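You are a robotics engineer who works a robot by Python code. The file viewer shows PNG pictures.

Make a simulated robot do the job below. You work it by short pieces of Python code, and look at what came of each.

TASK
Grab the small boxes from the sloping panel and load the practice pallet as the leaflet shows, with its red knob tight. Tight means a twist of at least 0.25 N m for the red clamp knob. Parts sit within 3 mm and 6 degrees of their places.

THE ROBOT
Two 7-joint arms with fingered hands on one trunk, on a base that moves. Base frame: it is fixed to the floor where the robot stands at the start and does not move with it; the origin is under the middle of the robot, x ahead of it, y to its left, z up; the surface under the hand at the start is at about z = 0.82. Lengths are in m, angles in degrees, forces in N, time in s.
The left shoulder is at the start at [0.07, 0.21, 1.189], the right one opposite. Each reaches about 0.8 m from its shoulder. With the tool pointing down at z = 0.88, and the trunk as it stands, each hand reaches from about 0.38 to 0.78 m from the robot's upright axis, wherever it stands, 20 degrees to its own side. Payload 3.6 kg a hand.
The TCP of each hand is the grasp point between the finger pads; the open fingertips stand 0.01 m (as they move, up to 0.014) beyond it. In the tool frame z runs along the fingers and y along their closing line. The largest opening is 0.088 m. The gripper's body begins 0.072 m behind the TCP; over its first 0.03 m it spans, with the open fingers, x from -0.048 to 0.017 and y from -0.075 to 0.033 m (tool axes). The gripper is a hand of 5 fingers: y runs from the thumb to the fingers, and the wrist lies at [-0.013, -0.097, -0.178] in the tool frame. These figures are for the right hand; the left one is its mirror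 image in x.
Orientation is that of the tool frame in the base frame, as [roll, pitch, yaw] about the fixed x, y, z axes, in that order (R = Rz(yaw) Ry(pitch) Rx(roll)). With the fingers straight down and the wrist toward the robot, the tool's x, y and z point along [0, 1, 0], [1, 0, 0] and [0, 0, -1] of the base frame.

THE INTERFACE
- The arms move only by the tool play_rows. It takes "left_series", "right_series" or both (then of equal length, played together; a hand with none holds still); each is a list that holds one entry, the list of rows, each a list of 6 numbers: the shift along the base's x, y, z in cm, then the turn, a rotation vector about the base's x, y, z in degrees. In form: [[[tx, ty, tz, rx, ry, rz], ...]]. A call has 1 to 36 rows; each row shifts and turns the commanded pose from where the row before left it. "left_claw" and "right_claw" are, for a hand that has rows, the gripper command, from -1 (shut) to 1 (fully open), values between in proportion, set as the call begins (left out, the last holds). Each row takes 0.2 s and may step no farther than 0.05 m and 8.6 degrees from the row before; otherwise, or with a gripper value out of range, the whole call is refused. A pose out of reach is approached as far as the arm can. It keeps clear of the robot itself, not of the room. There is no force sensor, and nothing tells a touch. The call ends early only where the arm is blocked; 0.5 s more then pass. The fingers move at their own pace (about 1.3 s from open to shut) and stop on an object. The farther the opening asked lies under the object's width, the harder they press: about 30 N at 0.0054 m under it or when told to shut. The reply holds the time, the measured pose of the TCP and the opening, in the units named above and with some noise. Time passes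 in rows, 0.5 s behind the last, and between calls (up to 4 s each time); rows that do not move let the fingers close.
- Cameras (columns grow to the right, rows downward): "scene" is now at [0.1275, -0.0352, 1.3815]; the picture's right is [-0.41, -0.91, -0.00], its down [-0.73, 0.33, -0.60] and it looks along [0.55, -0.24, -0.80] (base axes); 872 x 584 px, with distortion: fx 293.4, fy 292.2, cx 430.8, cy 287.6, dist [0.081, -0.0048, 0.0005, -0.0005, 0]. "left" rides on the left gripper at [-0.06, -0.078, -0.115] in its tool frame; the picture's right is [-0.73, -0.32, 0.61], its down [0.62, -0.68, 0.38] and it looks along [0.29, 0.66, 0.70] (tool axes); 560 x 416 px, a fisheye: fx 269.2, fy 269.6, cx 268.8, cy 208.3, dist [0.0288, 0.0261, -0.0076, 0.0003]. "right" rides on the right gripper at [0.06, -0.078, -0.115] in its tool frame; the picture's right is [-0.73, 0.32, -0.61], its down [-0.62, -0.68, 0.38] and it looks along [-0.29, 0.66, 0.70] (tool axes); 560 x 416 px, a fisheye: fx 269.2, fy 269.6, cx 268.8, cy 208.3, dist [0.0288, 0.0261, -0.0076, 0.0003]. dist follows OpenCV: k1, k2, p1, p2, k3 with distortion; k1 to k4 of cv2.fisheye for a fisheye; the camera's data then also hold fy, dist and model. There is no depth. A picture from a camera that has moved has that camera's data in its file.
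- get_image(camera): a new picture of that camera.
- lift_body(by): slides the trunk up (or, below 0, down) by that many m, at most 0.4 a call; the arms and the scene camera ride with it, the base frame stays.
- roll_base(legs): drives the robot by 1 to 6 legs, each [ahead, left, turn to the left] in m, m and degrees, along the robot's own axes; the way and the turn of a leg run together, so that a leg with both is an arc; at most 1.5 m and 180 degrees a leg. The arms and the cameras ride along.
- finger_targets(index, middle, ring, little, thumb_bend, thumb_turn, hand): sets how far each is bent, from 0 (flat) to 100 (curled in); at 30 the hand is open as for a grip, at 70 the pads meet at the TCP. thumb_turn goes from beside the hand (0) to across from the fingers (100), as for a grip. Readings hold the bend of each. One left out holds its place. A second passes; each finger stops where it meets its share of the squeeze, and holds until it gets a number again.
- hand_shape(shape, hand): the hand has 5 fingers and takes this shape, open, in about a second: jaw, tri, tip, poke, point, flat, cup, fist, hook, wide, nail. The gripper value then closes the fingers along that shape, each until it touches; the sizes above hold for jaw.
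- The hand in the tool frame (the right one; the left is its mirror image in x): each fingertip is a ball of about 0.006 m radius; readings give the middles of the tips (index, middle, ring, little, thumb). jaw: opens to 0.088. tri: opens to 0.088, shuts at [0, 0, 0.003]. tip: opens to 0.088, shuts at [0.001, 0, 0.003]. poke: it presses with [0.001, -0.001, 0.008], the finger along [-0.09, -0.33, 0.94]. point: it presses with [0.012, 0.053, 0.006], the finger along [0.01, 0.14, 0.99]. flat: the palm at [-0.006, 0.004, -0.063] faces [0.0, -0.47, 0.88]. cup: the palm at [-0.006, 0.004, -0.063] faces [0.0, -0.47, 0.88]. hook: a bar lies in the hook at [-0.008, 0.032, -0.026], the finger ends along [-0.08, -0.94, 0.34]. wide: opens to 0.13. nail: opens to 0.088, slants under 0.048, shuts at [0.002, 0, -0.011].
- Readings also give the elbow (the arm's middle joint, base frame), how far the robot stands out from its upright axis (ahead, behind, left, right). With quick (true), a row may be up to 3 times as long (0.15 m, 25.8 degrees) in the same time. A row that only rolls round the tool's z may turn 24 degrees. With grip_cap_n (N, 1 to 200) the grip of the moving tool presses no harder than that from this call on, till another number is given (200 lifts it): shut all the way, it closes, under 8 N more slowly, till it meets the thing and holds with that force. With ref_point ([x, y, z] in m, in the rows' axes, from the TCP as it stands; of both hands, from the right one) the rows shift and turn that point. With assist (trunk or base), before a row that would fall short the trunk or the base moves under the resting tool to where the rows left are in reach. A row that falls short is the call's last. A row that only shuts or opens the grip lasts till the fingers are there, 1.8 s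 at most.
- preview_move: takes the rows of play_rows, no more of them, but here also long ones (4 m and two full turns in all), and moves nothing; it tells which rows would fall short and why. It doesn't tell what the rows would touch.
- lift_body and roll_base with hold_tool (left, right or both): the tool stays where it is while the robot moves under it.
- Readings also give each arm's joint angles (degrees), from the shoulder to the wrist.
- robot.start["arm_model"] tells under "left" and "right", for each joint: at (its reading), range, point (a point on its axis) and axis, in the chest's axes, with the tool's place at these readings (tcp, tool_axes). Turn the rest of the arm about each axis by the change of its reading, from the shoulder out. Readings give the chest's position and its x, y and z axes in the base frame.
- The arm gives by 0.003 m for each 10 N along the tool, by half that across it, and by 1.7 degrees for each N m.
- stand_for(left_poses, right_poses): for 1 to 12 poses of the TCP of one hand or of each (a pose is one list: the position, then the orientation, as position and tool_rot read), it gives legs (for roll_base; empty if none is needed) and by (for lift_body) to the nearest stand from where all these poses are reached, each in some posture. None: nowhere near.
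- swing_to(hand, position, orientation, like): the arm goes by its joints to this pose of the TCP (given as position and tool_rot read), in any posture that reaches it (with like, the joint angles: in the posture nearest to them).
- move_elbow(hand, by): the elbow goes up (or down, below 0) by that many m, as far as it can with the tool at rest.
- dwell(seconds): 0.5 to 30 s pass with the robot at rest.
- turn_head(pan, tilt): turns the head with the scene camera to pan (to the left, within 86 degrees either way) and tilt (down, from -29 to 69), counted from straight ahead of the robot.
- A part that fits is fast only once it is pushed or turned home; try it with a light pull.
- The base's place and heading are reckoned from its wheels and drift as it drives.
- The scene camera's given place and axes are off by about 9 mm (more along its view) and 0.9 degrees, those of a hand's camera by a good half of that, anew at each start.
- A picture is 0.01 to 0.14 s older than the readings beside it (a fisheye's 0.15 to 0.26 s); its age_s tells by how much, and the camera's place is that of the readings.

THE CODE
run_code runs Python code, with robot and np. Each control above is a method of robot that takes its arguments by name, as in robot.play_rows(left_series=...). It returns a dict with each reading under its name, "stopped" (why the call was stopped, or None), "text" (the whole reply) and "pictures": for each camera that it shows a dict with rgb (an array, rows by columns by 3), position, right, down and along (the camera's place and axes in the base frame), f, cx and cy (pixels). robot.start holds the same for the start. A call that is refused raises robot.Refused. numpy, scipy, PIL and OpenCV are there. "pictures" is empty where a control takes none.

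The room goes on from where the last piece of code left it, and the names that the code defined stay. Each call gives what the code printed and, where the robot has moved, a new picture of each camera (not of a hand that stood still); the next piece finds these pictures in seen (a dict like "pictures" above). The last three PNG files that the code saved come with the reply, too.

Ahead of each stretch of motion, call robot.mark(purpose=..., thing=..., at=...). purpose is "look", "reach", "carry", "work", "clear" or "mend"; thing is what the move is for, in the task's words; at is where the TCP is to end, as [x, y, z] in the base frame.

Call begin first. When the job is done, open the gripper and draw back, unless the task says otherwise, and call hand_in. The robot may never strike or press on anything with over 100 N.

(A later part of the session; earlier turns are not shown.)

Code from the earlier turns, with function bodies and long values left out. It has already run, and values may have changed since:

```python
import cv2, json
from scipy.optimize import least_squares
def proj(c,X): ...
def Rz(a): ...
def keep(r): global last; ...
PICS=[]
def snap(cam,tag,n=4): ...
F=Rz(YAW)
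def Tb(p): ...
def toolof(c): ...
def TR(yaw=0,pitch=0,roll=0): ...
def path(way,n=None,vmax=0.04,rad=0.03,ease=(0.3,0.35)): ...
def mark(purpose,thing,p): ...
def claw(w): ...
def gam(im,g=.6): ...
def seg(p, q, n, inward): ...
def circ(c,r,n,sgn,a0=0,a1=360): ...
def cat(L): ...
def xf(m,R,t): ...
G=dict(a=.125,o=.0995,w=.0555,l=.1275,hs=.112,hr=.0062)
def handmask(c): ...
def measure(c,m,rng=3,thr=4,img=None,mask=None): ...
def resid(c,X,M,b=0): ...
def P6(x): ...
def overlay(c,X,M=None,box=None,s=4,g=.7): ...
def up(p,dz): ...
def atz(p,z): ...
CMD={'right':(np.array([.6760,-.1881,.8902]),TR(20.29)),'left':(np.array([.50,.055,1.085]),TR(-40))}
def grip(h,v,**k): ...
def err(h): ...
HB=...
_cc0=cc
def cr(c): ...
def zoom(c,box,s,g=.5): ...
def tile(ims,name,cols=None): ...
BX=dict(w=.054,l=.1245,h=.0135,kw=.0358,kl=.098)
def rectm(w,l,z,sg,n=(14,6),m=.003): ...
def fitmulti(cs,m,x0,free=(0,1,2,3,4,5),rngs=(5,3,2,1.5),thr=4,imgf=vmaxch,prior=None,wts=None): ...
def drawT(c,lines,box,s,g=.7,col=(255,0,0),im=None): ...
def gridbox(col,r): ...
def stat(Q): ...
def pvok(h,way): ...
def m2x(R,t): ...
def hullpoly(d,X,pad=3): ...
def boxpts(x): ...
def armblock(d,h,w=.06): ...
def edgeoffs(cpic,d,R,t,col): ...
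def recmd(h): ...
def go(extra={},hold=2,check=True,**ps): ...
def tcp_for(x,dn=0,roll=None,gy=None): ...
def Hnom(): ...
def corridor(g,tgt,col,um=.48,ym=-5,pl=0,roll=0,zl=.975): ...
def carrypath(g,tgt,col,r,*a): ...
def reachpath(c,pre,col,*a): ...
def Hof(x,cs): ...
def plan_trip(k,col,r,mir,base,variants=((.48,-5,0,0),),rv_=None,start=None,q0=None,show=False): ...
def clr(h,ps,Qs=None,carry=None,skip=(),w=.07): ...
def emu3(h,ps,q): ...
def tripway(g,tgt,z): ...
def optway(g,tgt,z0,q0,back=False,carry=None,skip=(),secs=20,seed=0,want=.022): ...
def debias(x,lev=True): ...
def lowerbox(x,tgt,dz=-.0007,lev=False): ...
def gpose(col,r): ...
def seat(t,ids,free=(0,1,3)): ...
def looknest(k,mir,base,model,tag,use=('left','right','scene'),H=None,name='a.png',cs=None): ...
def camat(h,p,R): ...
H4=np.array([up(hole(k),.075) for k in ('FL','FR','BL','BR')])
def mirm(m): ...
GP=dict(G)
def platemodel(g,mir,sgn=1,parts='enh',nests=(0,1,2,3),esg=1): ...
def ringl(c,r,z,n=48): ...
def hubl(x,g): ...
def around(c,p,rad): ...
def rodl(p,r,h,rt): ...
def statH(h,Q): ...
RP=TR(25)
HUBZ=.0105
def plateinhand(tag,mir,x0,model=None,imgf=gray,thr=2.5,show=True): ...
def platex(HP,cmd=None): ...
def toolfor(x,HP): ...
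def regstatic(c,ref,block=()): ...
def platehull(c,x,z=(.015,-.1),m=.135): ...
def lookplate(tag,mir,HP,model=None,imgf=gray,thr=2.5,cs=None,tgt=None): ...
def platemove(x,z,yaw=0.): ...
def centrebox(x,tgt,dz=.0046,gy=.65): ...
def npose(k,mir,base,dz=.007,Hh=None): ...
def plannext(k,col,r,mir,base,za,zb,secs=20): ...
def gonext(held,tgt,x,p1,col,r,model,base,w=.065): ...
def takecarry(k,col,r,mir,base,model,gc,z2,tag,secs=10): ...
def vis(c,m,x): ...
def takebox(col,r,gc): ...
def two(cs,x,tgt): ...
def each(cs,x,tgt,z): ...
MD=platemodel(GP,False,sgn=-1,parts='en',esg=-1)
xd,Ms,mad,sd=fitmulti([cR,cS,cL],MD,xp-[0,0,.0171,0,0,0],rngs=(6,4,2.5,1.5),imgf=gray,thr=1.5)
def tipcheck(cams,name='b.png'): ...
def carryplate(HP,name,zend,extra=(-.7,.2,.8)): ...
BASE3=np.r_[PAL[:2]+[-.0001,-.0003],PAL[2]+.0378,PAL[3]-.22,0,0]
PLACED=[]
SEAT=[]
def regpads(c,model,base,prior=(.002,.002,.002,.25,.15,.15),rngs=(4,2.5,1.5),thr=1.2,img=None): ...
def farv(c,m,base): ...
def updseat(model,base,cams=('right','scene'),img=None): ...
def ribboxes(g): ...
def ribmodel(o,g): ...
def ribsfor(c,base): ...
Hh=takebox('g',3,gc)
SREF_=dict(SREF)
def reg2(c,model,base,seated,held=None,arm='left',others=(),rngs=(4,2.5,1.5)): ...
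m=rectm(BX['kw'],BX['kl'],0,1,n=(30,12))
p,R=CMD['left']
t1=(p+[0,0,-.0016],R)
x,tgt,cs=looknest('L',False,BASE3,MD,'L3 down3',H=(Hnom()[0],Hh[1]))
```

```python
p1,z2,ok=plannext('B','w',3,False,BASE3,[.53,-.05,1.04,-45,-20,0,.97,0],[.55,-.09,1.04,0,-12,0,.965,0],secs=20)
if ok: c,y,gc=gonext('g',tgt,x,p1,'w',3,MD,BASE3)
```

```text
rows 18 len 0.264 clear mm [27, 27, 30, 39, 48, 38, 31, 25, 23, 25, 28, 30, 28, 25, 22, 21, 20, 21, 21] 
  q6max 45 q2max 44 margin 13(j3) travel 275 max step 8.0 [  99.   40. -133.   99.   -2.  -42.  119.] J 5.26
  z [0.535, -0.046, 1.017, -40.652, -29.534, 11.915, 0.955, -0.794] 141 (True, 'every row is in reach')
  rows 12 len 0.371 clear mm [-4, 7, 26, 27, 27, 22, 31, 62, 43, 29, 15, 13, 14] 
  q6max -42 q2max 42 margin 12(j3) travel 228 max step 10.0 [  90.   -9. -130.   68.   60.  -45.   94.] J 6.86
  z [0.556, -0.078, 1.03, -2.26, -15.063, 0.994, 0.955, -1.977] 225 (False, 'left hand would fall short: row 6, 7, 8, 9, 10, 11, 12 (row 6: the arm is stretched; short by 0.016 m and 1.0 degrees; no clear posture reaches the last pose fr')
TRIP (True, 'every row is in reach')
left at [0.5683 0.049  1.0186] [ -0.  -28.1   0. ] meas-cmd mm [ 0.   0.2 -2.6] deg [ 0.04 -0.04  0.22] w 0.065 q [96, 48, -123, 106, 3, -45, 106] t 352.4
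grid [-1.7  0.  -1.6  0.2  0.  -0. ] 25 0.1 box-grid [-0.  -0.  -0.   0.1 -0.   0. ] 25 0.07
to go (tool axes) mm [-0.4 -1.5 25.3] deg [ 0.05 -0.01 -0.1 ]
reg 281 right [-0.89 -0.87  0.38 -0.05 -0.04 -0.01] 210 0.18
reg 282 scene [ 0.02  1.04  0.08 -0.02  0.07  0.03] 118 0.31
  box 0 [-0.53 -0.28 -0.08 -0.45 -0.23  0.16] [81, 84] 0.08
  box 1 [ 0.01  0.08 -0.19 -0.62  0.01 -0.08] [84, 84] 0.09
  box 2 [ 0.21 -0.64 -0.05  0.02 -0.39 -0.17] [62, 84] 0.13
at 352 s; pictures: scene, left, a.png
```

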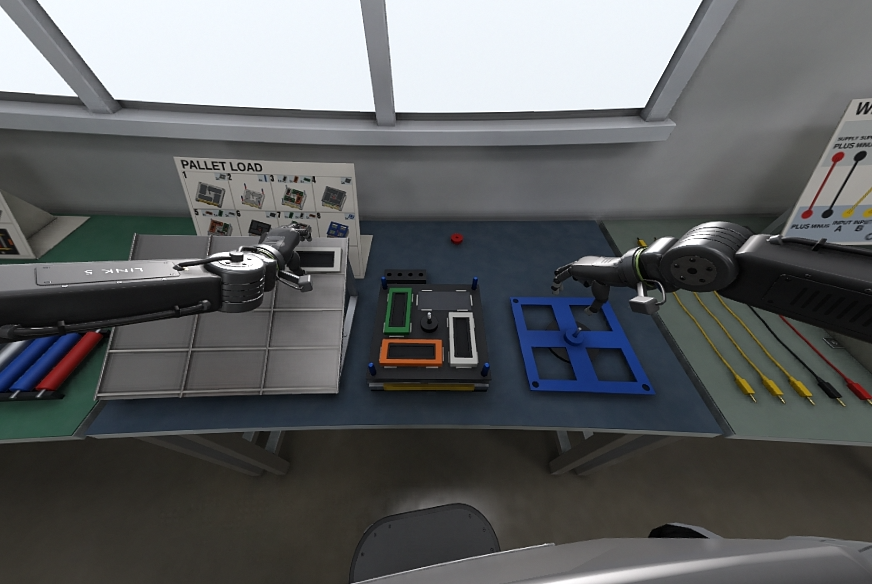

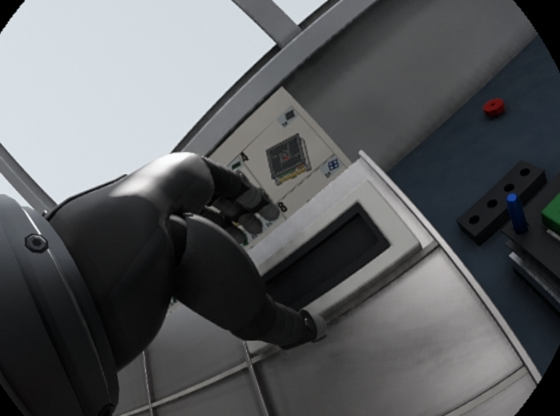

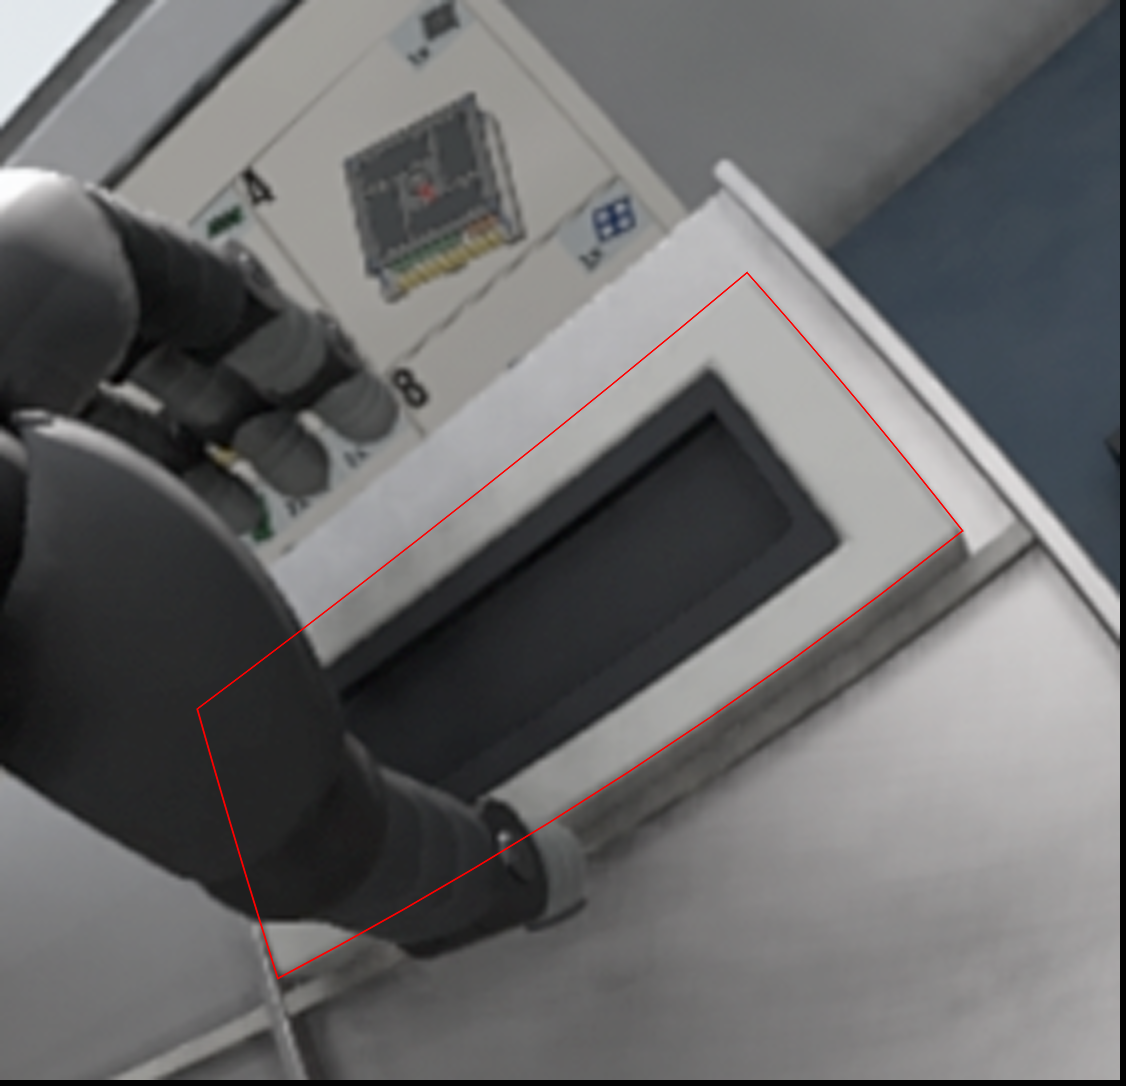

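```python
x,tgt,cs=takecarry('B','w',3,False,BASE3,MD,gc,z2,'B3 above',secs=10)
```

```text
left at [0.5804 0.0474 0.9978] [ -0.  -28.2   0.1] meas-cmd mm [ 1.6 -1.1 -0.5] deg [ 0.14 -0.19  0.16] w 0.0521 q [91, 45, -121, 101, 0, -43, 108] t 355.4
in hand (box axes) mm/deg [-0.07 -0.74 -0.07 -0.24  0.1  -0.63] sd [0.24 0.03 0.4  0.07 0.32 0.12] 48 0.07
  rows 12 len 0.371 clear mm [-4, 7, 25, 26, 26, 22, 32, 64, 44, 30, 16, 14, 14] 
  q6max -43 q2max 46 margin 19(j2) travel 215 max step 8.0 [  84.   -4. -119.   68.   52.  -52.   88.] J 6.95
  z [0.561, -0.09, 1.03, -1.099, -16.566, 0.065, 0.955, -1.977] 132 (True, 'every row is in reach')
  clear mm: load-postBR 14@8, load-panel 22@2, hand-stud 26@9, hand-panel 28@1 n 9
left at [ 0.5491 -0.2447  0.9075] [-1.  -0.   0.2] meas-cmd mm [-0.5  0.2 -0.6] deg [ 0.17 -0.02  0.27] w 0.0487 q [80, -2, -112, 70, 46, -57, 86] t 358.8
reg 284 left [-0.61 -0.54 -0.83 -0.33 -0.04  0.06] 60 0.27
reg 285 right [-0.93 -1.04  0.5  -0.11 -0.01 -0.01] 108 0.18
reg 286 scene [-0.07 -0.11 -0.02  0.01 -0.   -0.01] 3 0.28
tool reg-cmd [0.3 1.2 0.2] in hand [ 0.4 -0.6 -1.1  1.1 -0.1  0.6]
box-nest left only [0.7 1.3 7.1 0.7 0.5 0.4] all [ 1.34  1.37  6.24  0.75 -0.06  0.72] sd [0.07 0.05 0.1  0.08 0.25 0.11] [49, 62, 3] 0.15
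ends (nest axes; +y end, -y end) mm [[0.6, 1.6, 6.9], [2.1, 1.6, 5.5]]
at 359 s; pictures: scene, left, a.png
```

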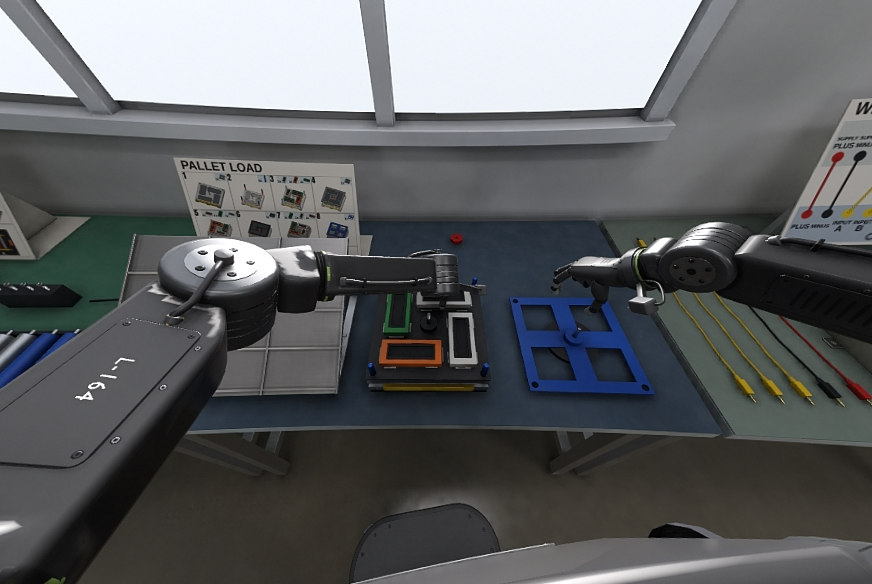

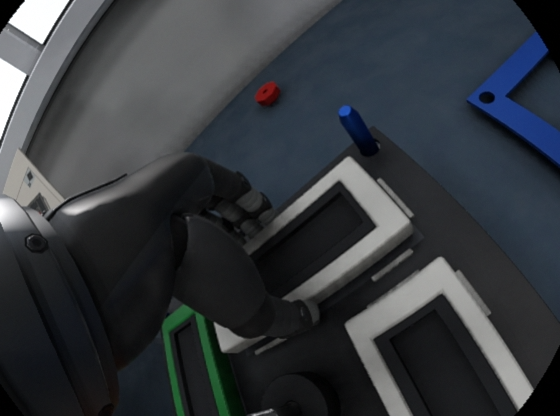

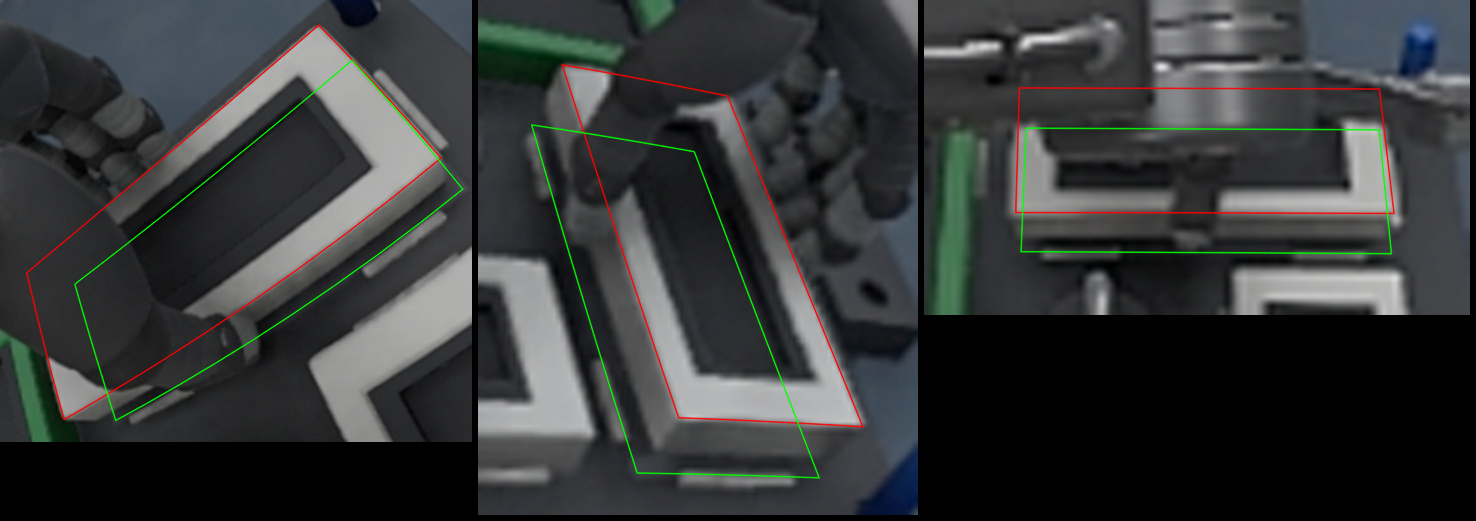

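```python
xx=tgt+[.0010,.0009,.0062,.55,0,0]
lowerbox(xx,tgt,-.0006)
x,tgt,cs=looknest('B',False,BASE3,MD,'B3 down',H=Hof(x,cs))
```

```text
move [-1.  -1.1 -6.8] [-1.9  0.   0. ]
left at [ 0.5483 -0.2459  0.9027] [-1.4 -0.2  0.3] meas-cmd mm [-0.3  0.1  1.4] deg [ 0.25 -0.19  0.42] w 0.0505 q [77, -2, -108, 69, 43, -58, 83] t 360.1
reg 287 left [-1.13 -0.46 -0.86 -0.23 -0.02  0.05] 47 0.28
reg 288 right [-0.67 -1.28  0.61 -0.09 -0.05 -0.06] 85 0.16
reg 289 scene [-0.13 -0.1  -0.03  0.   -0.   -0.  ] 3 0.04
tool reg-cmd [1.  0.9 2.3] in hand [ 0.4 -0.6 -1.9  0.7 -1.2  1.1]
box-nest left only [ 0.5 -0.1  1.6 -0.1 -0.8  1.2] all [ 1.04 -0.05  0.74 -0.11 -1.4   1.32] sd [0.07 0.04 0.11 0.07 0.2  0.11] [49, 55, 1] 0.12
ends (nest axes; +y end, -y end) mm [[1.5, 0.3, 2.0], [1.3, 0.3, -0.5]]
at 360 s; pictures: scene, left, a.png
```

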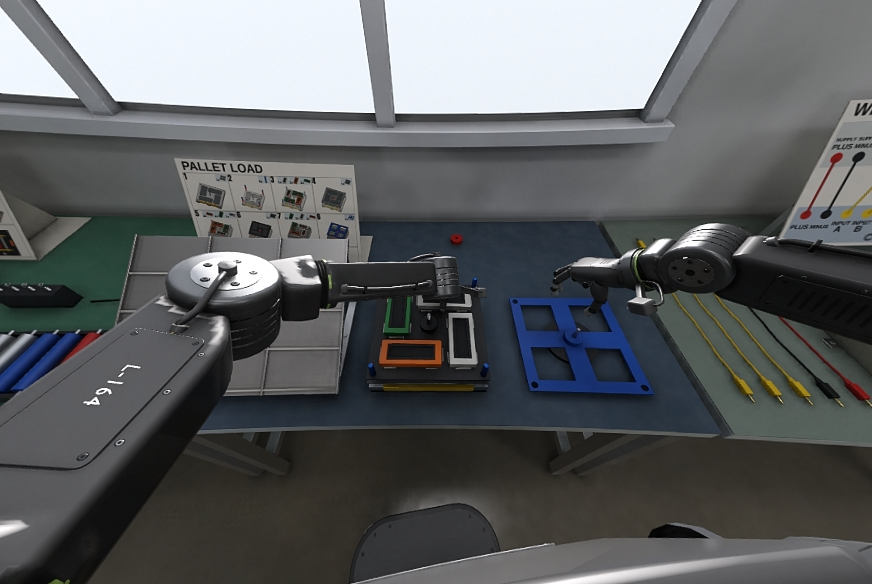

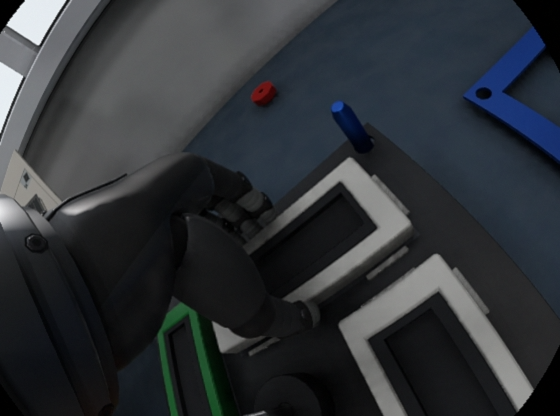

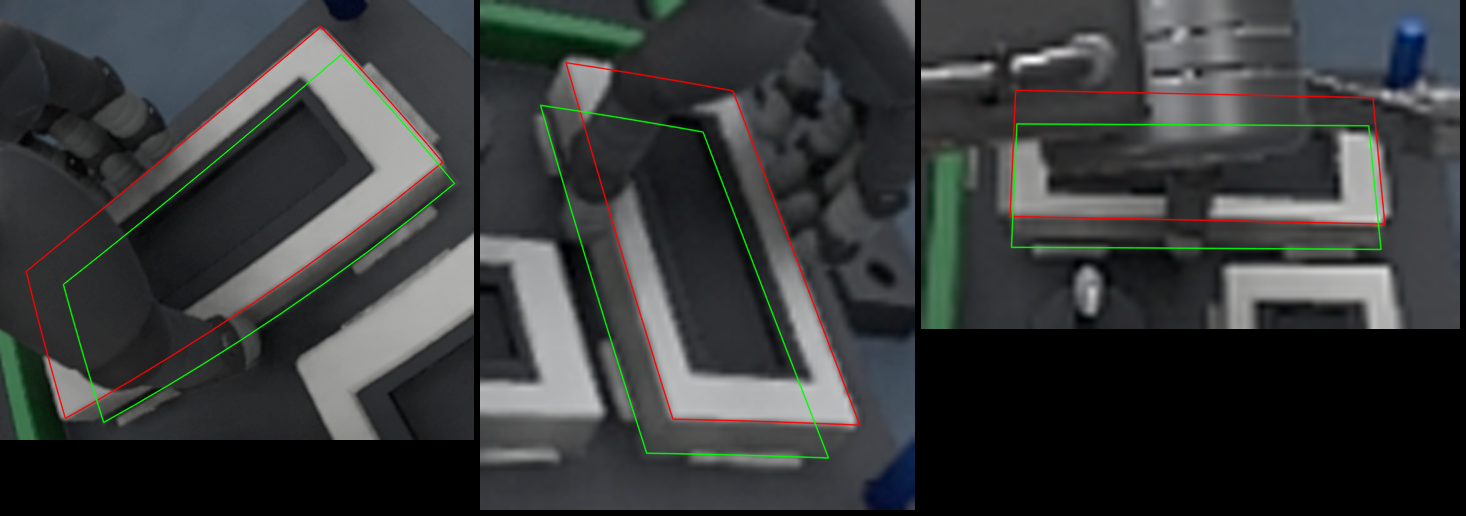

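```python
p,R=CMD['left']; t1=(p+[-.0015,-.0003,.0003],Rz(.2)@R)
go(left=path([CMD['left'],t1],n=2)); err('left')
x,tgt,cs=looknest('B',False,BASE3,MD,'B3 down2',H=Hof(x,cs))
```

```text
left at [ 0.5484 -0.2462  0.9007] [-1.5  0.   0.2] meas-cmd mm [ 1.2  0.1 -0.9] deg [0.22 0.02 0.17] w 0.0517 q [77, -1, -109, 69, 43, -58, 84] t 361.5
reg 290 left [ 1.08  0.   -0.97 -0.24 -0.05  0.04] 40 0.19
reg 291 right [-0.88 -1.46  0.86 -0.14 -0.09 -0.08] 85 0.13
reg 292 scene [ 0.36 -0.08  0.07 -0.    0.    0.  ] 2 0.06
tool reg-cmd [0.3 0.4 0.1] in hand [ 0.4 -0.6 -1.2  0.9 -0.5 -0.2]
box-nest left only [-0.8 -0.9 -1.2  0.1 -1.  -0.2] all [-1.13 -0.88 -0.59  0.08 -0.46 -0.01] sd [0.06 0.04 0.09 0.07 0.2  0.1 ] [49, 65, 2] 0.13
ends (nest axes; +y end, -y end) mm [[-1.1, -0.9, -0.6], [-0.9, -0.9, -0.6]]
at 361 s; pictures: scene, a.png
```

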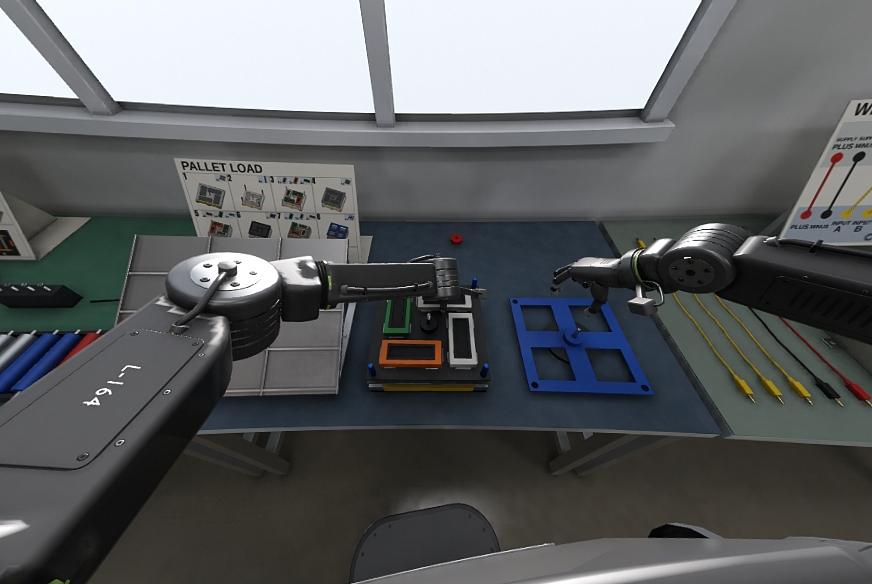

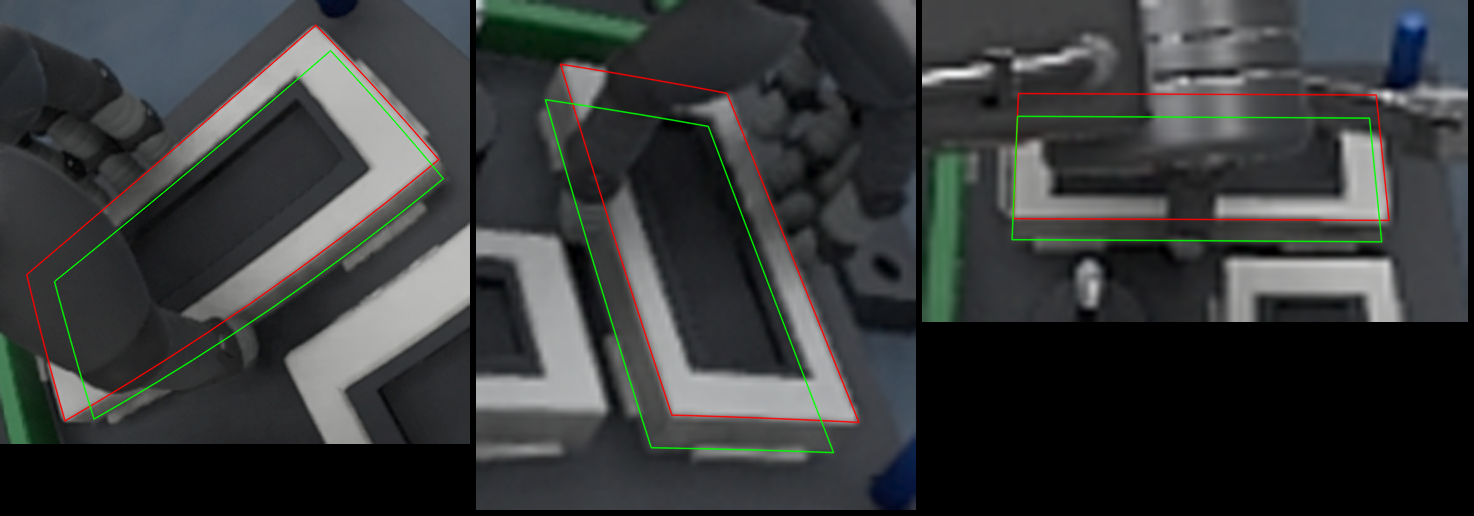

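```python
WAITL=(np.array([.43,.03,1.03]),TR(-30,-22)); c0=CMD['left']
print(proj(camat('left',*WAITL),H4).round().tolist())
pl=path([c0,(atz(c0[0],.975),c0[1],.03),(np.array([.49,-.10,1.025]),TR(-14,-10),.06),WAITL],vmax=.042)
Q=emu3('left',pl,last['left_joint angles']); print(stat(Q),Q[-1].round(),(clr('left',pl,Q)*1e3).round())
PLACED.append(tgt); mark('clear','white box',WAITL[0]); grip('left',claw(.064)); go(left=pl); err('left')
cs3=updseat(MD,BASE3,cams=('right','scene','left'))
tile([cv2.resize(gam(cs3[0]['rgb'],.65),None,fx=2,fy=2,interpolation=cv2.INTER_CUBIC),zoom(cs3[1],(360,265,500,400),5,.7)],'a.png')
```

```text
[[510.0, 208.0], [536.0, 60.0], [335.0, 190.0], [400.0, 90.0]]
q6max -18 q2max 72 margin 18(j6) travel 274 [  95.   72. -119.  124.   26.  -18.   59.] [25. 25. 30. 37. 40. 63. 89. 72. 65. 73. 82. 89. 91.]
left at [0.4297 0.0287 1.0281] [-29.9 -22.    0.2] meas-cmd mm [-0.3 -1.3 -1.9] deg [ 0.15 -0.05  0.2 ] w 0.0652 q [95, 73, -118, 126, 26, -19, 58] t 366.1
reg 293 right [ 0.09 -0.35  0.92 -0.16 -0.1  -0.08] 153 0.18
reg 294 scene [ 4.52 -0.07  0.08 -0.02 -0.   -0.  ] 26 0.4
reg 295 left [-1.17  0.37 -1.67 -0.17 -0.21 -0.03] 139 0.19
  box 0 [-0.42 -0.22 -0.05 -0.19  0.17 -0.03] [81, 64, 84] 0.15
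  box 1 [ 0.04  0.15 -0.16 -0.56  0.2  -0.15] [84, 27, 84] 0.08
  box 2 [-0.06 -0.61  0.07 -0.12 -0.23 -0.16] [62, 79, 84] 0.23
  box 3 [-0.99 -0.83 -0.36  0.03  0.52  0.06] [84, 65, 70] 0.12
at 366 s; pictures: scene, left, a.png
```

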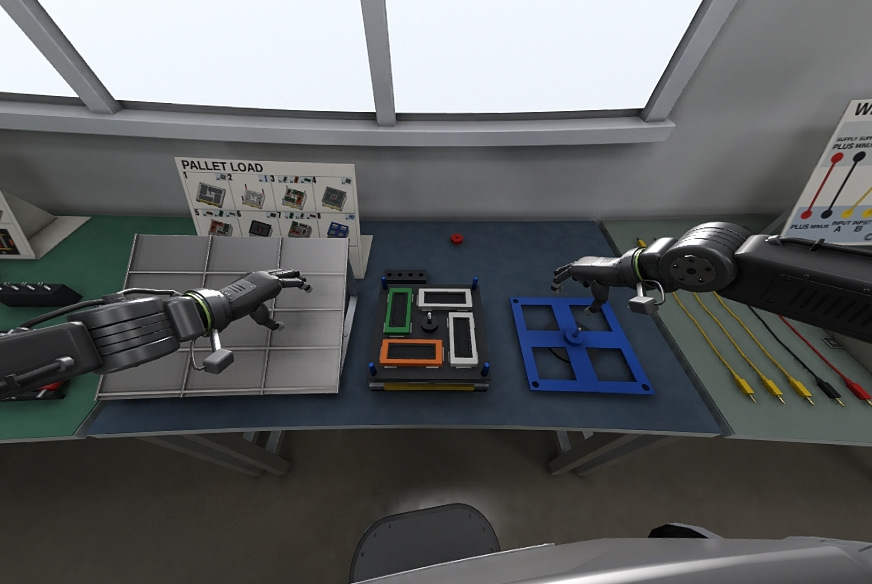

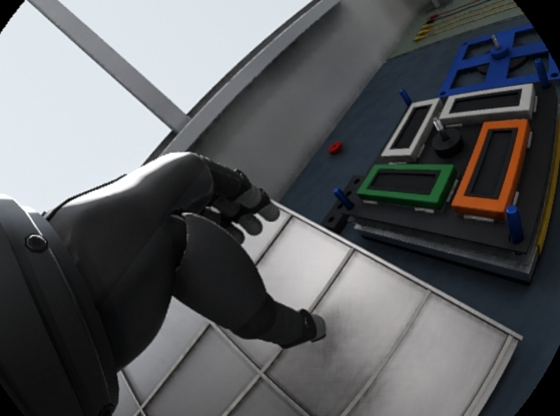

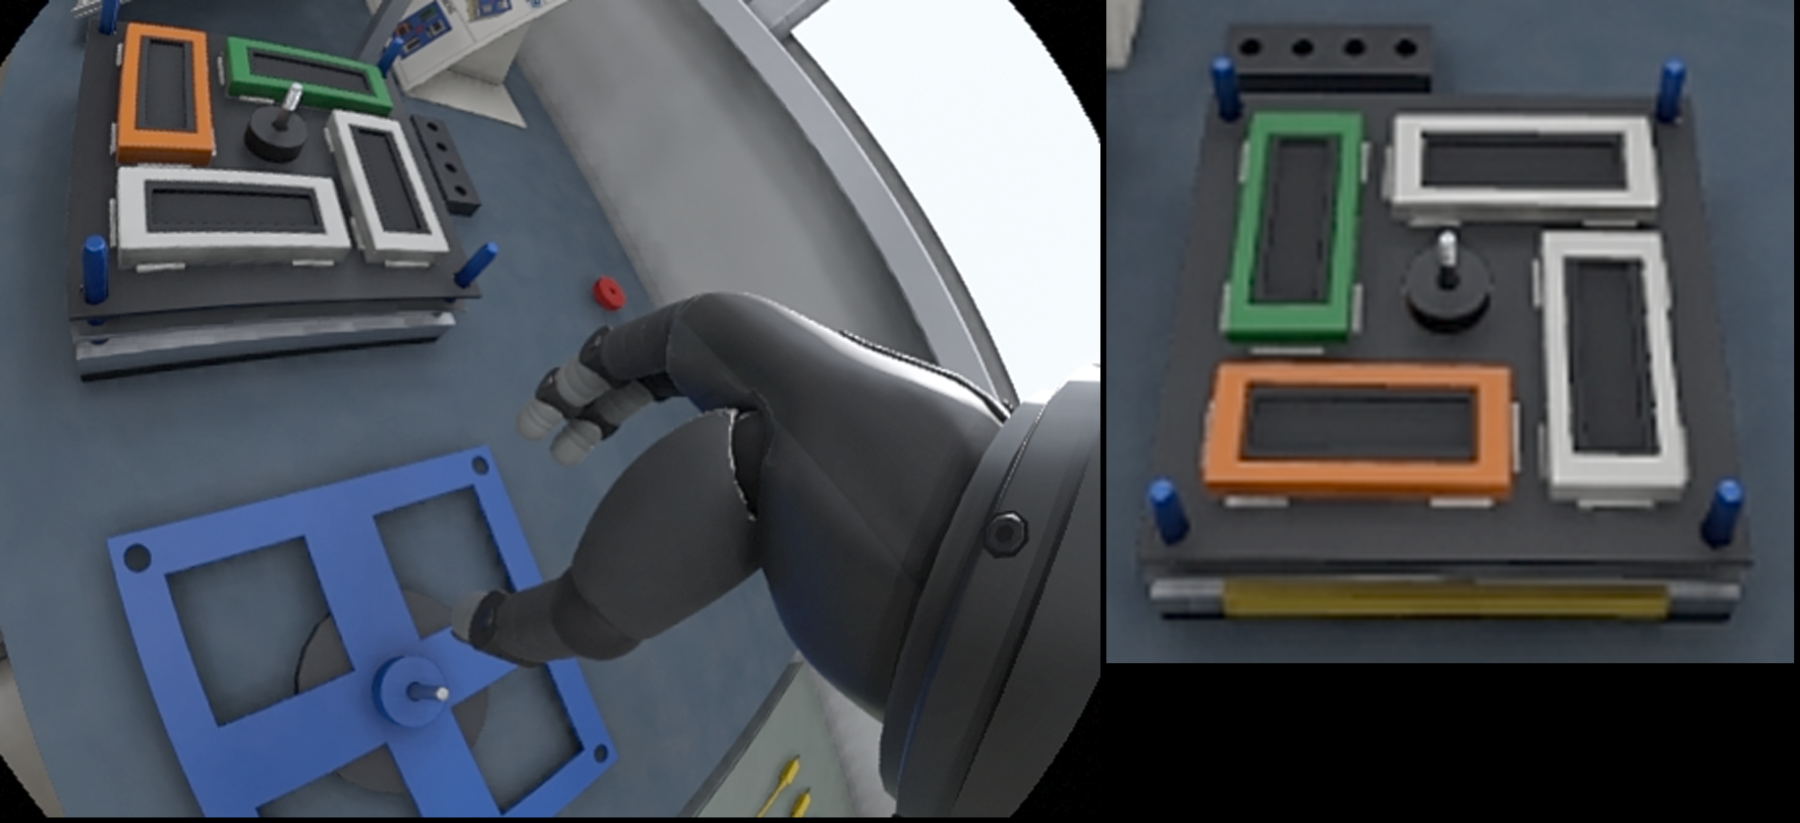

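```python
cR,cS,cL=cs3
regstatic(cS,SREF_['scene'],armblock(_cc0(cS),'left')+armblock(_cc0(cS),'right')+[platehull(cS,BASE3,z=(.03,0),m=.11),hullpoly(_cc0(cS),np.vstack([boxpts(gridbox(*b)) for b in (('w',2),('w',3),('g',3))]))])
for c in (cR,cL): reg2(c,MD,BASE3,SEAT)
def blueness(c):
    a=c['rgb'].astype(float); return (a[...,2]-.5*(a[...,0]+a[...,1]))*1.5
LG=dict(a=.125,w0=.021,w1=.099,hr=.0072)
def lidmodel(g):
    L=[]
    for k in range(4):
        R=Rz(-90*k); a,w0,w1=g['a'],g['w0'],g['w1']; m=.005
        L.append(xf(cat([seg([a,-a+.006,0],[a,a-.006,0],24,[-1,0,0]),circ([G['hs'],G['hs'],0],g['hr'],10,1),
            seg([w0,w0+m,0],[w0,w1-m,0],8,[-1,0,0]),seg([w1,w0+m,0],[w1,w1-m,0],8,[1,0,0]),seg([w0+m,w0,0],[w1-m,w0,0],8,[0,-1,0]),seg([w0+m,w1,0],[w1-m,w1,0],8,[0,1,0])]),R,0))
    return cat(L)
def thick(m,o,th=.0035):
    """edges whose side face looks at the camera show at the underside"""
    X=m[0].copy(); k=np.sum((o-X)*m[2],1)<0; X[k,2]-=th; return X,m[1],m[2]
cR['block']=HB['right']; cL['block']=HB['left']; cS['block']=armblock(_cc0(cS),'right')
def fitlid(cs,x0,rngs=(5,3,2,1.5),prior=None,geo=False,th=.0035):
    x=np.array(x0,float); sc=np.array([.001]*3+[.3]*3); ds=[cr(c) for c in cs]; keys=list(LG); gz=np.array([LG[k] for k in keys]+[th]); n=len(cs)
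    for rg in rngs:
        R,t=P6(x); os_=[R.T@(d['position']-t) for d in ds]
        mod=lambda gz,o:thick(lidmodel(dict(zip(keys,gz))),o,gz[-1])
        Mo=[mod(gz,o) for o in os_]; Ms=[measure(d,xf(m,R,t),rg,2.5,blueness(c),mask=handmask(c)) for c,d,m in zip(cs,ds,Mo)]
        def f(z):
            y=x+z[:6]*sc; R,t=P6(y); mm=[mod(gz+z[6+n:]*1e-3,o) for o in os_] if geo else Mo
            e=np.concatenate([resid(d,m[0]@R.T+t,M,b) for d,M,b,m in zip(ds,Ms,z[6:6+n],mm)]+[z[6:6+n]*1,z[6+n:]*.3])
            return e if prior is None else np.r_[e,.3*(y-x0)/np.array(prior)]
        s=least_squares(f,np.zeros(6+n+(5 if geo else 0)),loss='cauchy',f_scale=max(.25,rg/5)); x=x+s.x[:6]*sc
        if geo: gz=gz+s.x[6+n:]*1e-3
    N=sum(M['ok'].sum() for M in Ms); mad=1.48*np.median(np.abs(s.fun[:N]))
    if geo: print('geo',(gz*1e3).round(2),'bias',s.x[6:6+n].round(2)); LG.update(zip(keys,gz))
    return x,Ms,mad,Mo
xl_,Ms,mad,Mo=fitlid(cs3,xd-[0,0,.0172,0,0,0],rngs=(6,4,2.5,1.5),geo=True); print(xl_.round(4),mad,[int(M['ok'].sum()) for M in Ms])
tile([overlay(cr(c),xf(m,*P6(xl_))[0],M,s=s,g=.6) for c,M,m,s in zip(cs3,Ms,Mo,(2,4,4))]+[drawT(c,hubl(xl_,GP),around(c,up(xl_[:3],.01),r),s,g=.6) for c,r,s in ((cR,30,8),(cS,16,14),(cL,16,14))],'a.png',cols=3)
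tipcheck(cs3)
```

```text
static 294 scene 254 shift mm [ 0.5   0.03 -0.69] deg [0.    0.049 0.005] mad 0.07
reg 293 right [-0.02 -0.87  1.24 -0.19  0.   -0.13] 132 0.13
reg 295 left [-1.24  0.47 -1.61 -0.16 -0.15  0.01] 141 0.17
geo [124.47  21.83 100.92   6.59   0.13] bias [0.26 0.2  0.32]
[ 0.4764 -0.5522  0.8347 -0.1172  0.053   0.1398] 0.2736131892896252 [174, 245, 187]
at 366 s; pictures: a.png, b.png
```

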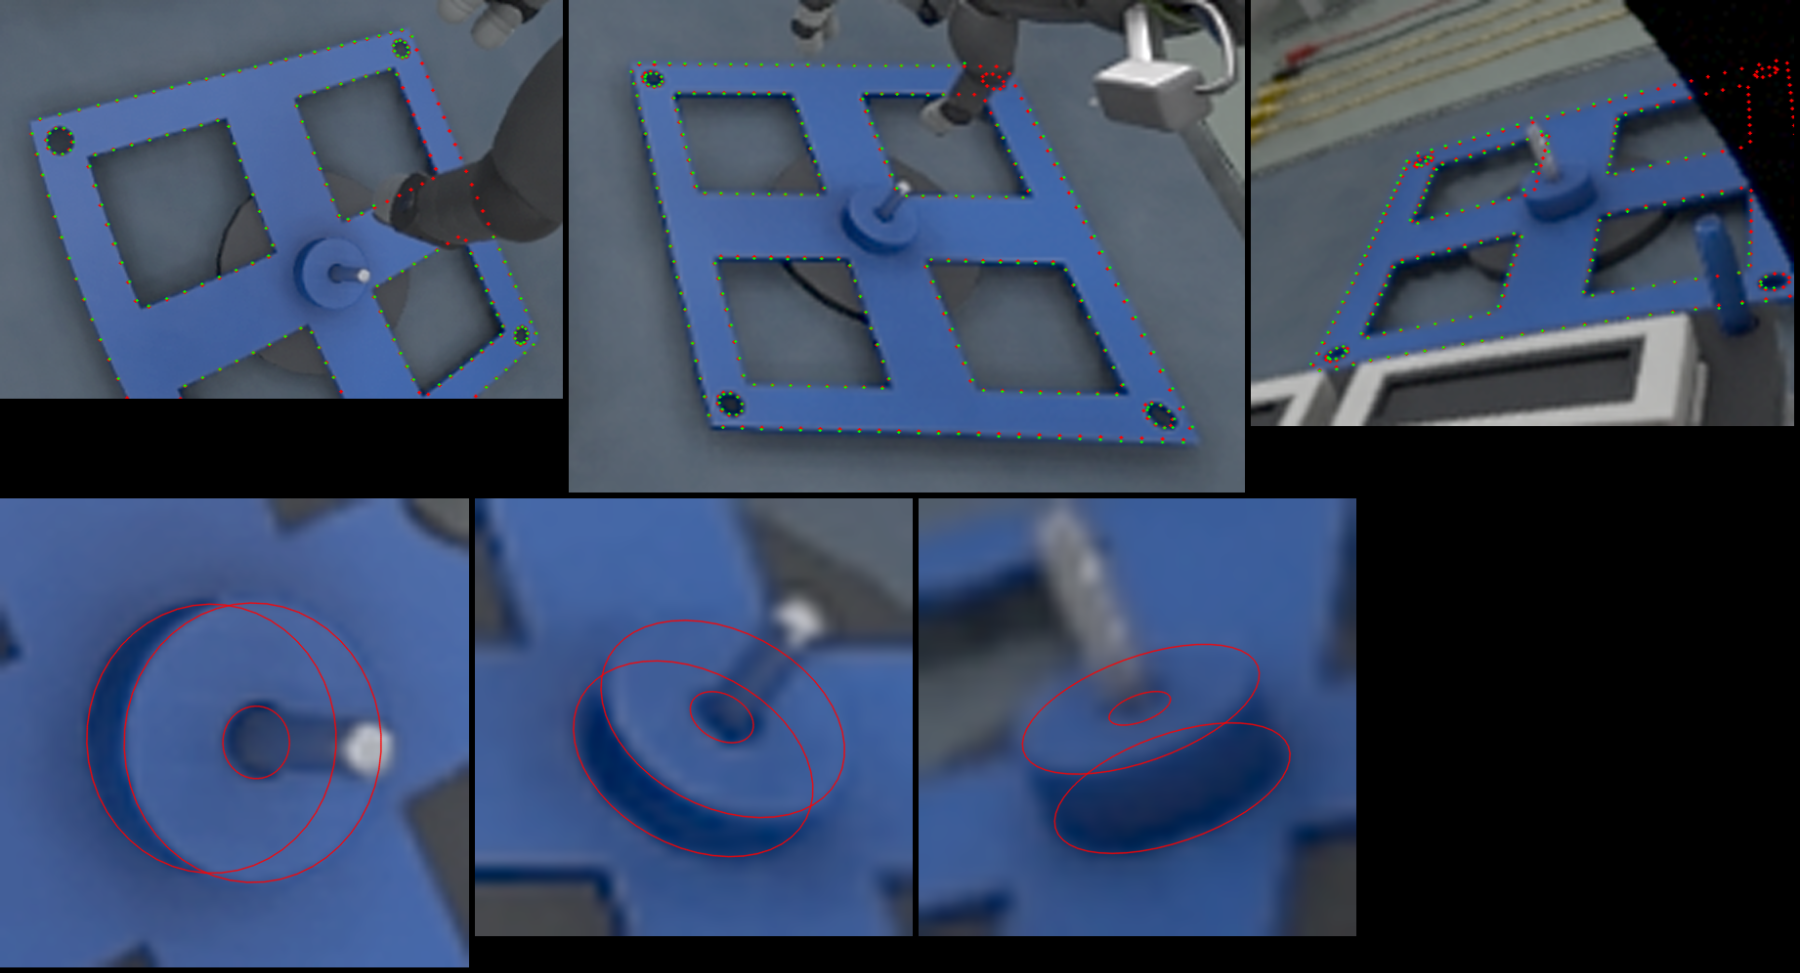

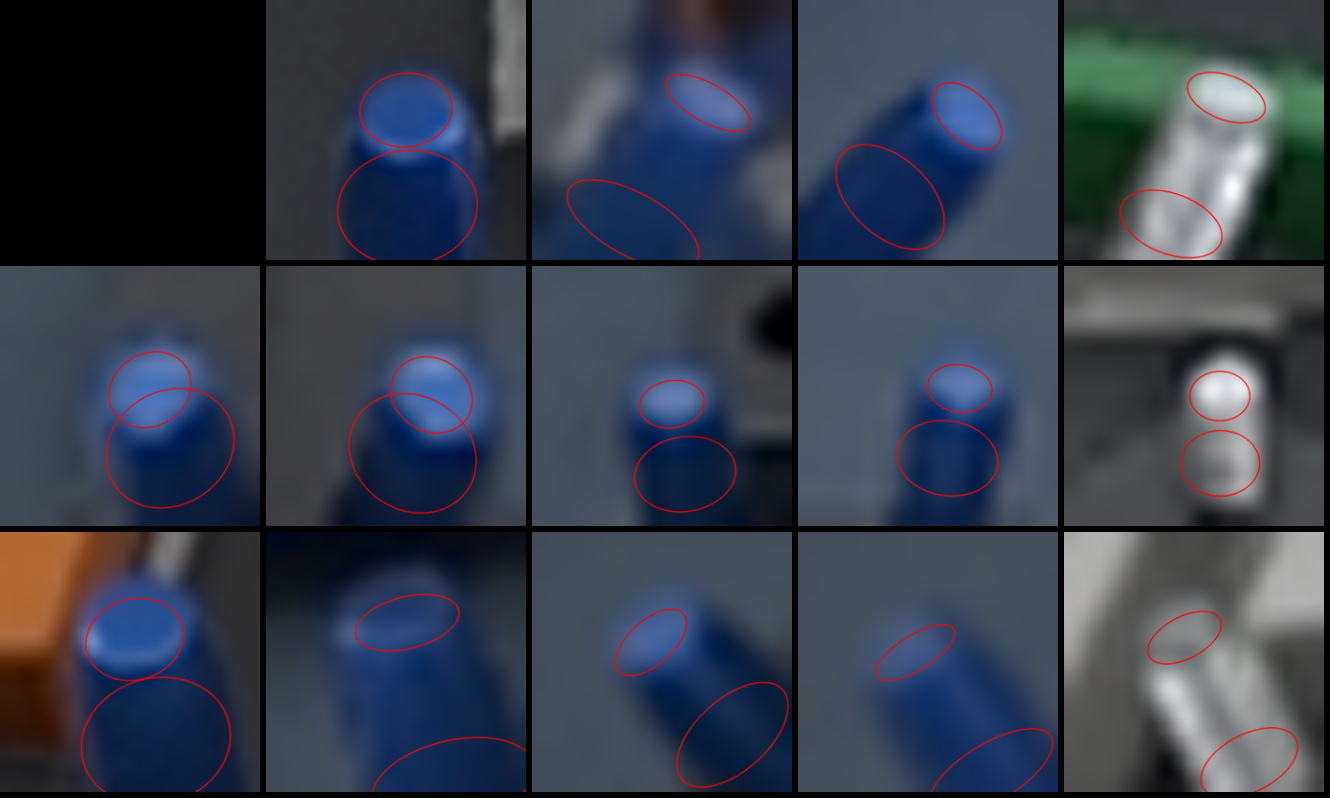

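```python
REFL,REFS=cL,cS; xl_[4:]=0; xl_[2]=.835
mark('reach','blue lid',up(xl_[:3],HUBZ))
pre=(up(xl_[:3],HUBZ+.022)+[-.0005,0,0],RP)
pr=path([CMD['right'],(up(pre[0],.04),RP,.03),pre]); Q=emu3('right',pr,last['right_joint angles']); print(statH('right',Q),Q[-1].round(),pvok('right',pr))
go(dict(right_claw=claw(.056)),right=pr); err('right')
c=snap('right','hub3 pre',6); c['block']=HB['right']
y,Ms,mad,Mo=fitlid([c],xl_,prior=[.003,.003,.003,.5,.3,.3],th=.001)
print(((y-xl_)*[1e3,1e3,1e3,1,1,1]).round(2),int(Ms[0]['ok'].sum()),mad)
p,R=toolof(c); p=Tb(p); R=F.T@R; print('to go',((up(y[:3],HUBZ)-p)*1e3).round(1))
tile([overlay(cr(c),xf(Mo[0],*P6(y))[0],Ms[0],box=(0,0,560,416),s=2,g=.55),drawT(c,hubl(y,GP),around(c,up(y[:3],.01),60),6,g=.5)],'a.png')
```

```text
margin 25(j4) travel 121 maxstep 6 [  78.   78. -119.   99.   61.  -14.   24.] (True, 'every row is in reach')
right at [ 0.4756 -0.5487  0.8685] [24.9  0.1  0.1] meas-cmd mm [-0.3  3.5  1. ] deg [ 0.03  0.09 -0.06] w 0.0548 q [75, 79, -116, 100, 58, -15, 26] t 368.1
[-1.85  1.51 -0.72 -0.13 -0.06 -0.06] 144 0.15109332667458197
to go [ -1.1  -2.  -23.8]
at 368 s; pictures: scene, right, a.png
```

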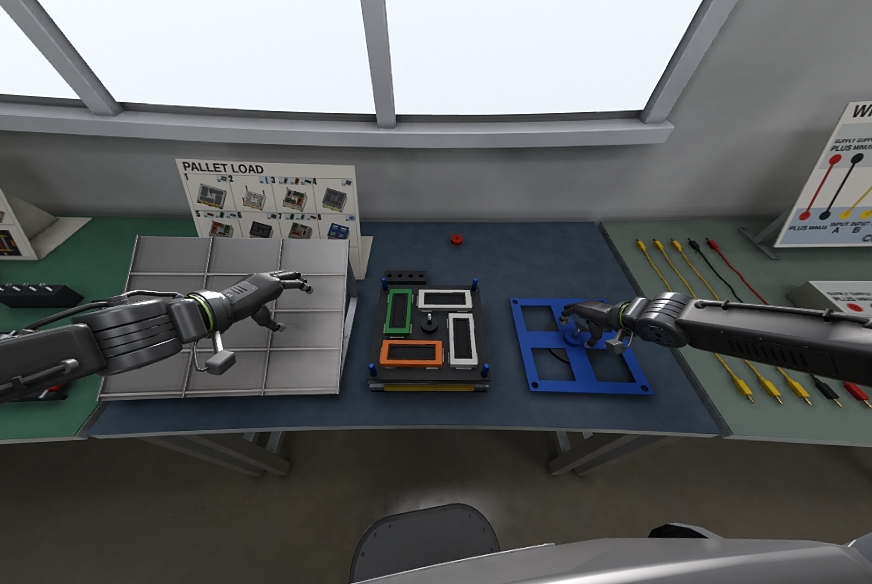

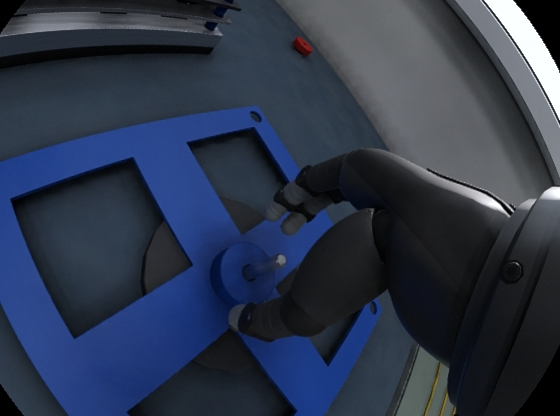

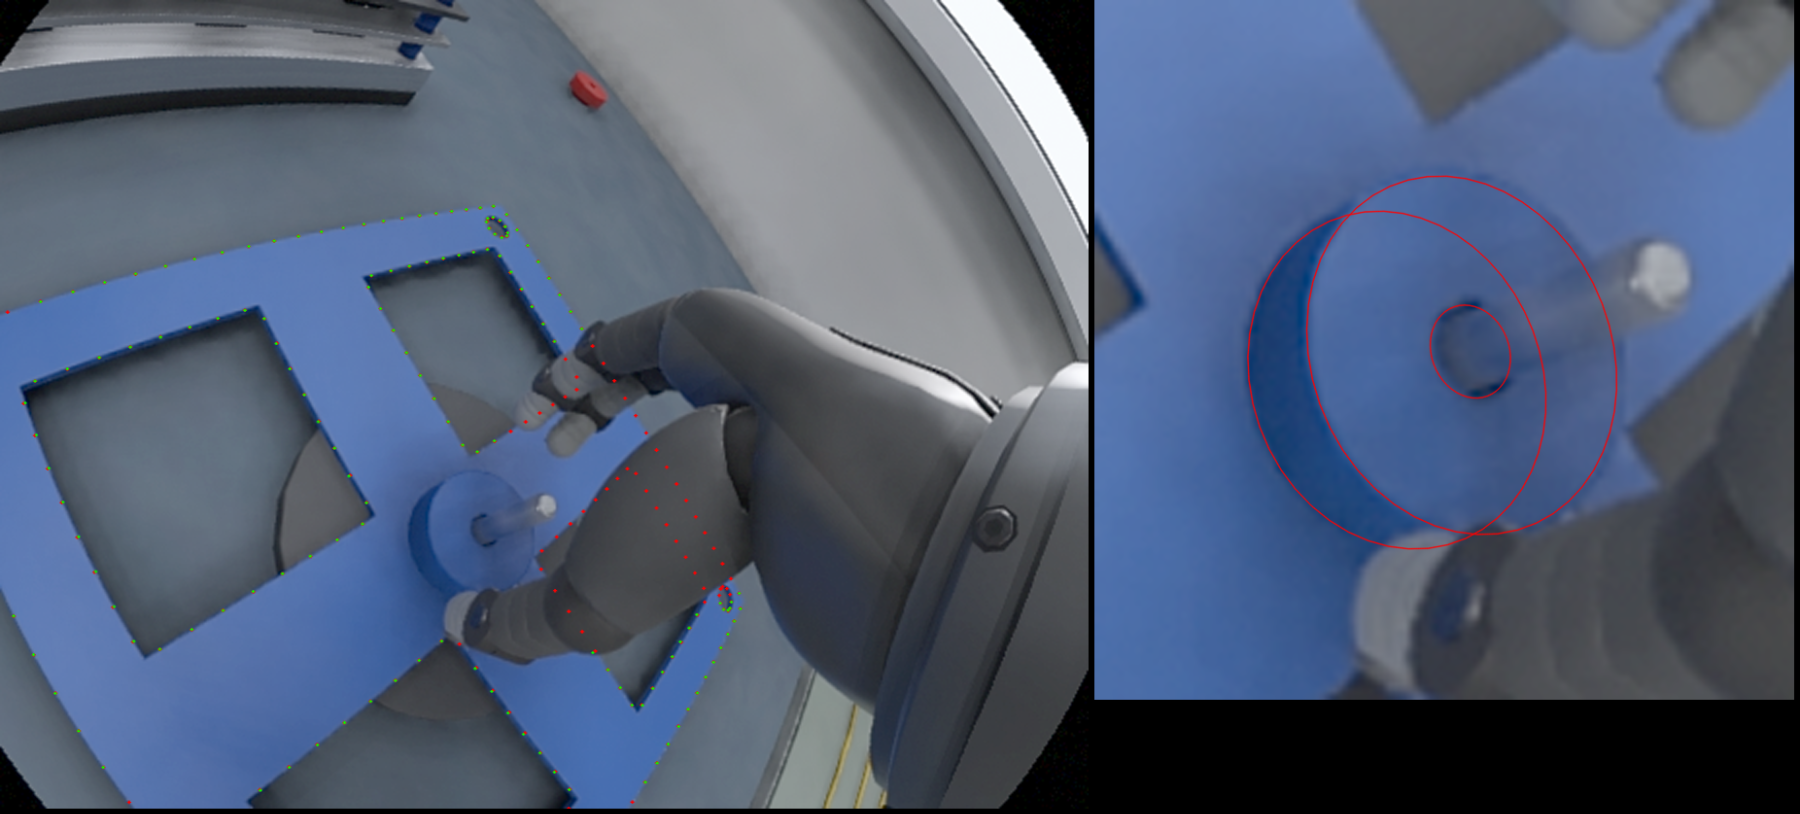

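```python
d=up(y[:3],HUBZ+.0004)+RP@np.array([.001,.0005,0])-p; g=(CMD['right'][0]+d,RP)
go(dict(right_claw=claw(.049)),right=path([CMD['right'],(up(g[0],.012),RP,.004),g],n=4),hold=1)
go(dict(right_claw=-1.,grip_cap_n=16),right=[CMD['right']],hold=4); err('right'); print(last['right_fingertips'])
def lidinhand(c,x0):
    c['block']=HB['right']; c.pop('reg',None); y,Ms,mad,Mo=fitlid([c],x0,prior=[.003,.003,.003,1,2,2],th=.001)
    p,R=toolof(c); p=Tb(p); R=F.T@R; Ry_,ty=P6(y); Hh=(R.T@Ry_,R.T@(ty-p))
    print('lid',y.round(4),int(Ms[0]['ok'].sum()),round(mad,2),'in tool mm',(Hh[1]*1e3).round(1),'tilt vs tool',m2x(RP@Hh[0],Hh[1])[3:].round(2)); return y,Hh
c=snap('right','lid held',4); y,HP=lidinhand(c,xl_)
```

```text
right at [ 0.4766 -0.5524  0.8434] [25.  -0.   0.1] meas-cmd mm [ 1.8  0.7 -0.7] deg [ 0.1   0.03 -0.01] w 0.0306 q [74, 76, -119, 96, 51, -11, 34] t 371.4
[[0.0083, 0.0212, 0.0028], [-0.0066, 0.0223, 0.0031], [-0.0208, -0.0046, -0.054], [-0.0298, -0.0059, -0.0597], [0.001, -0.0218, 0.0023]]
lid [ 0.476  -0.5531  0.8341 -1.1057 -0.058   0.0256] 136 0.19 in tool mm [-0.3 -0.9  9.3] tilt vs tool [-1.1  -0.09 -0.07]
at 371 s; pictures: scene, right
```

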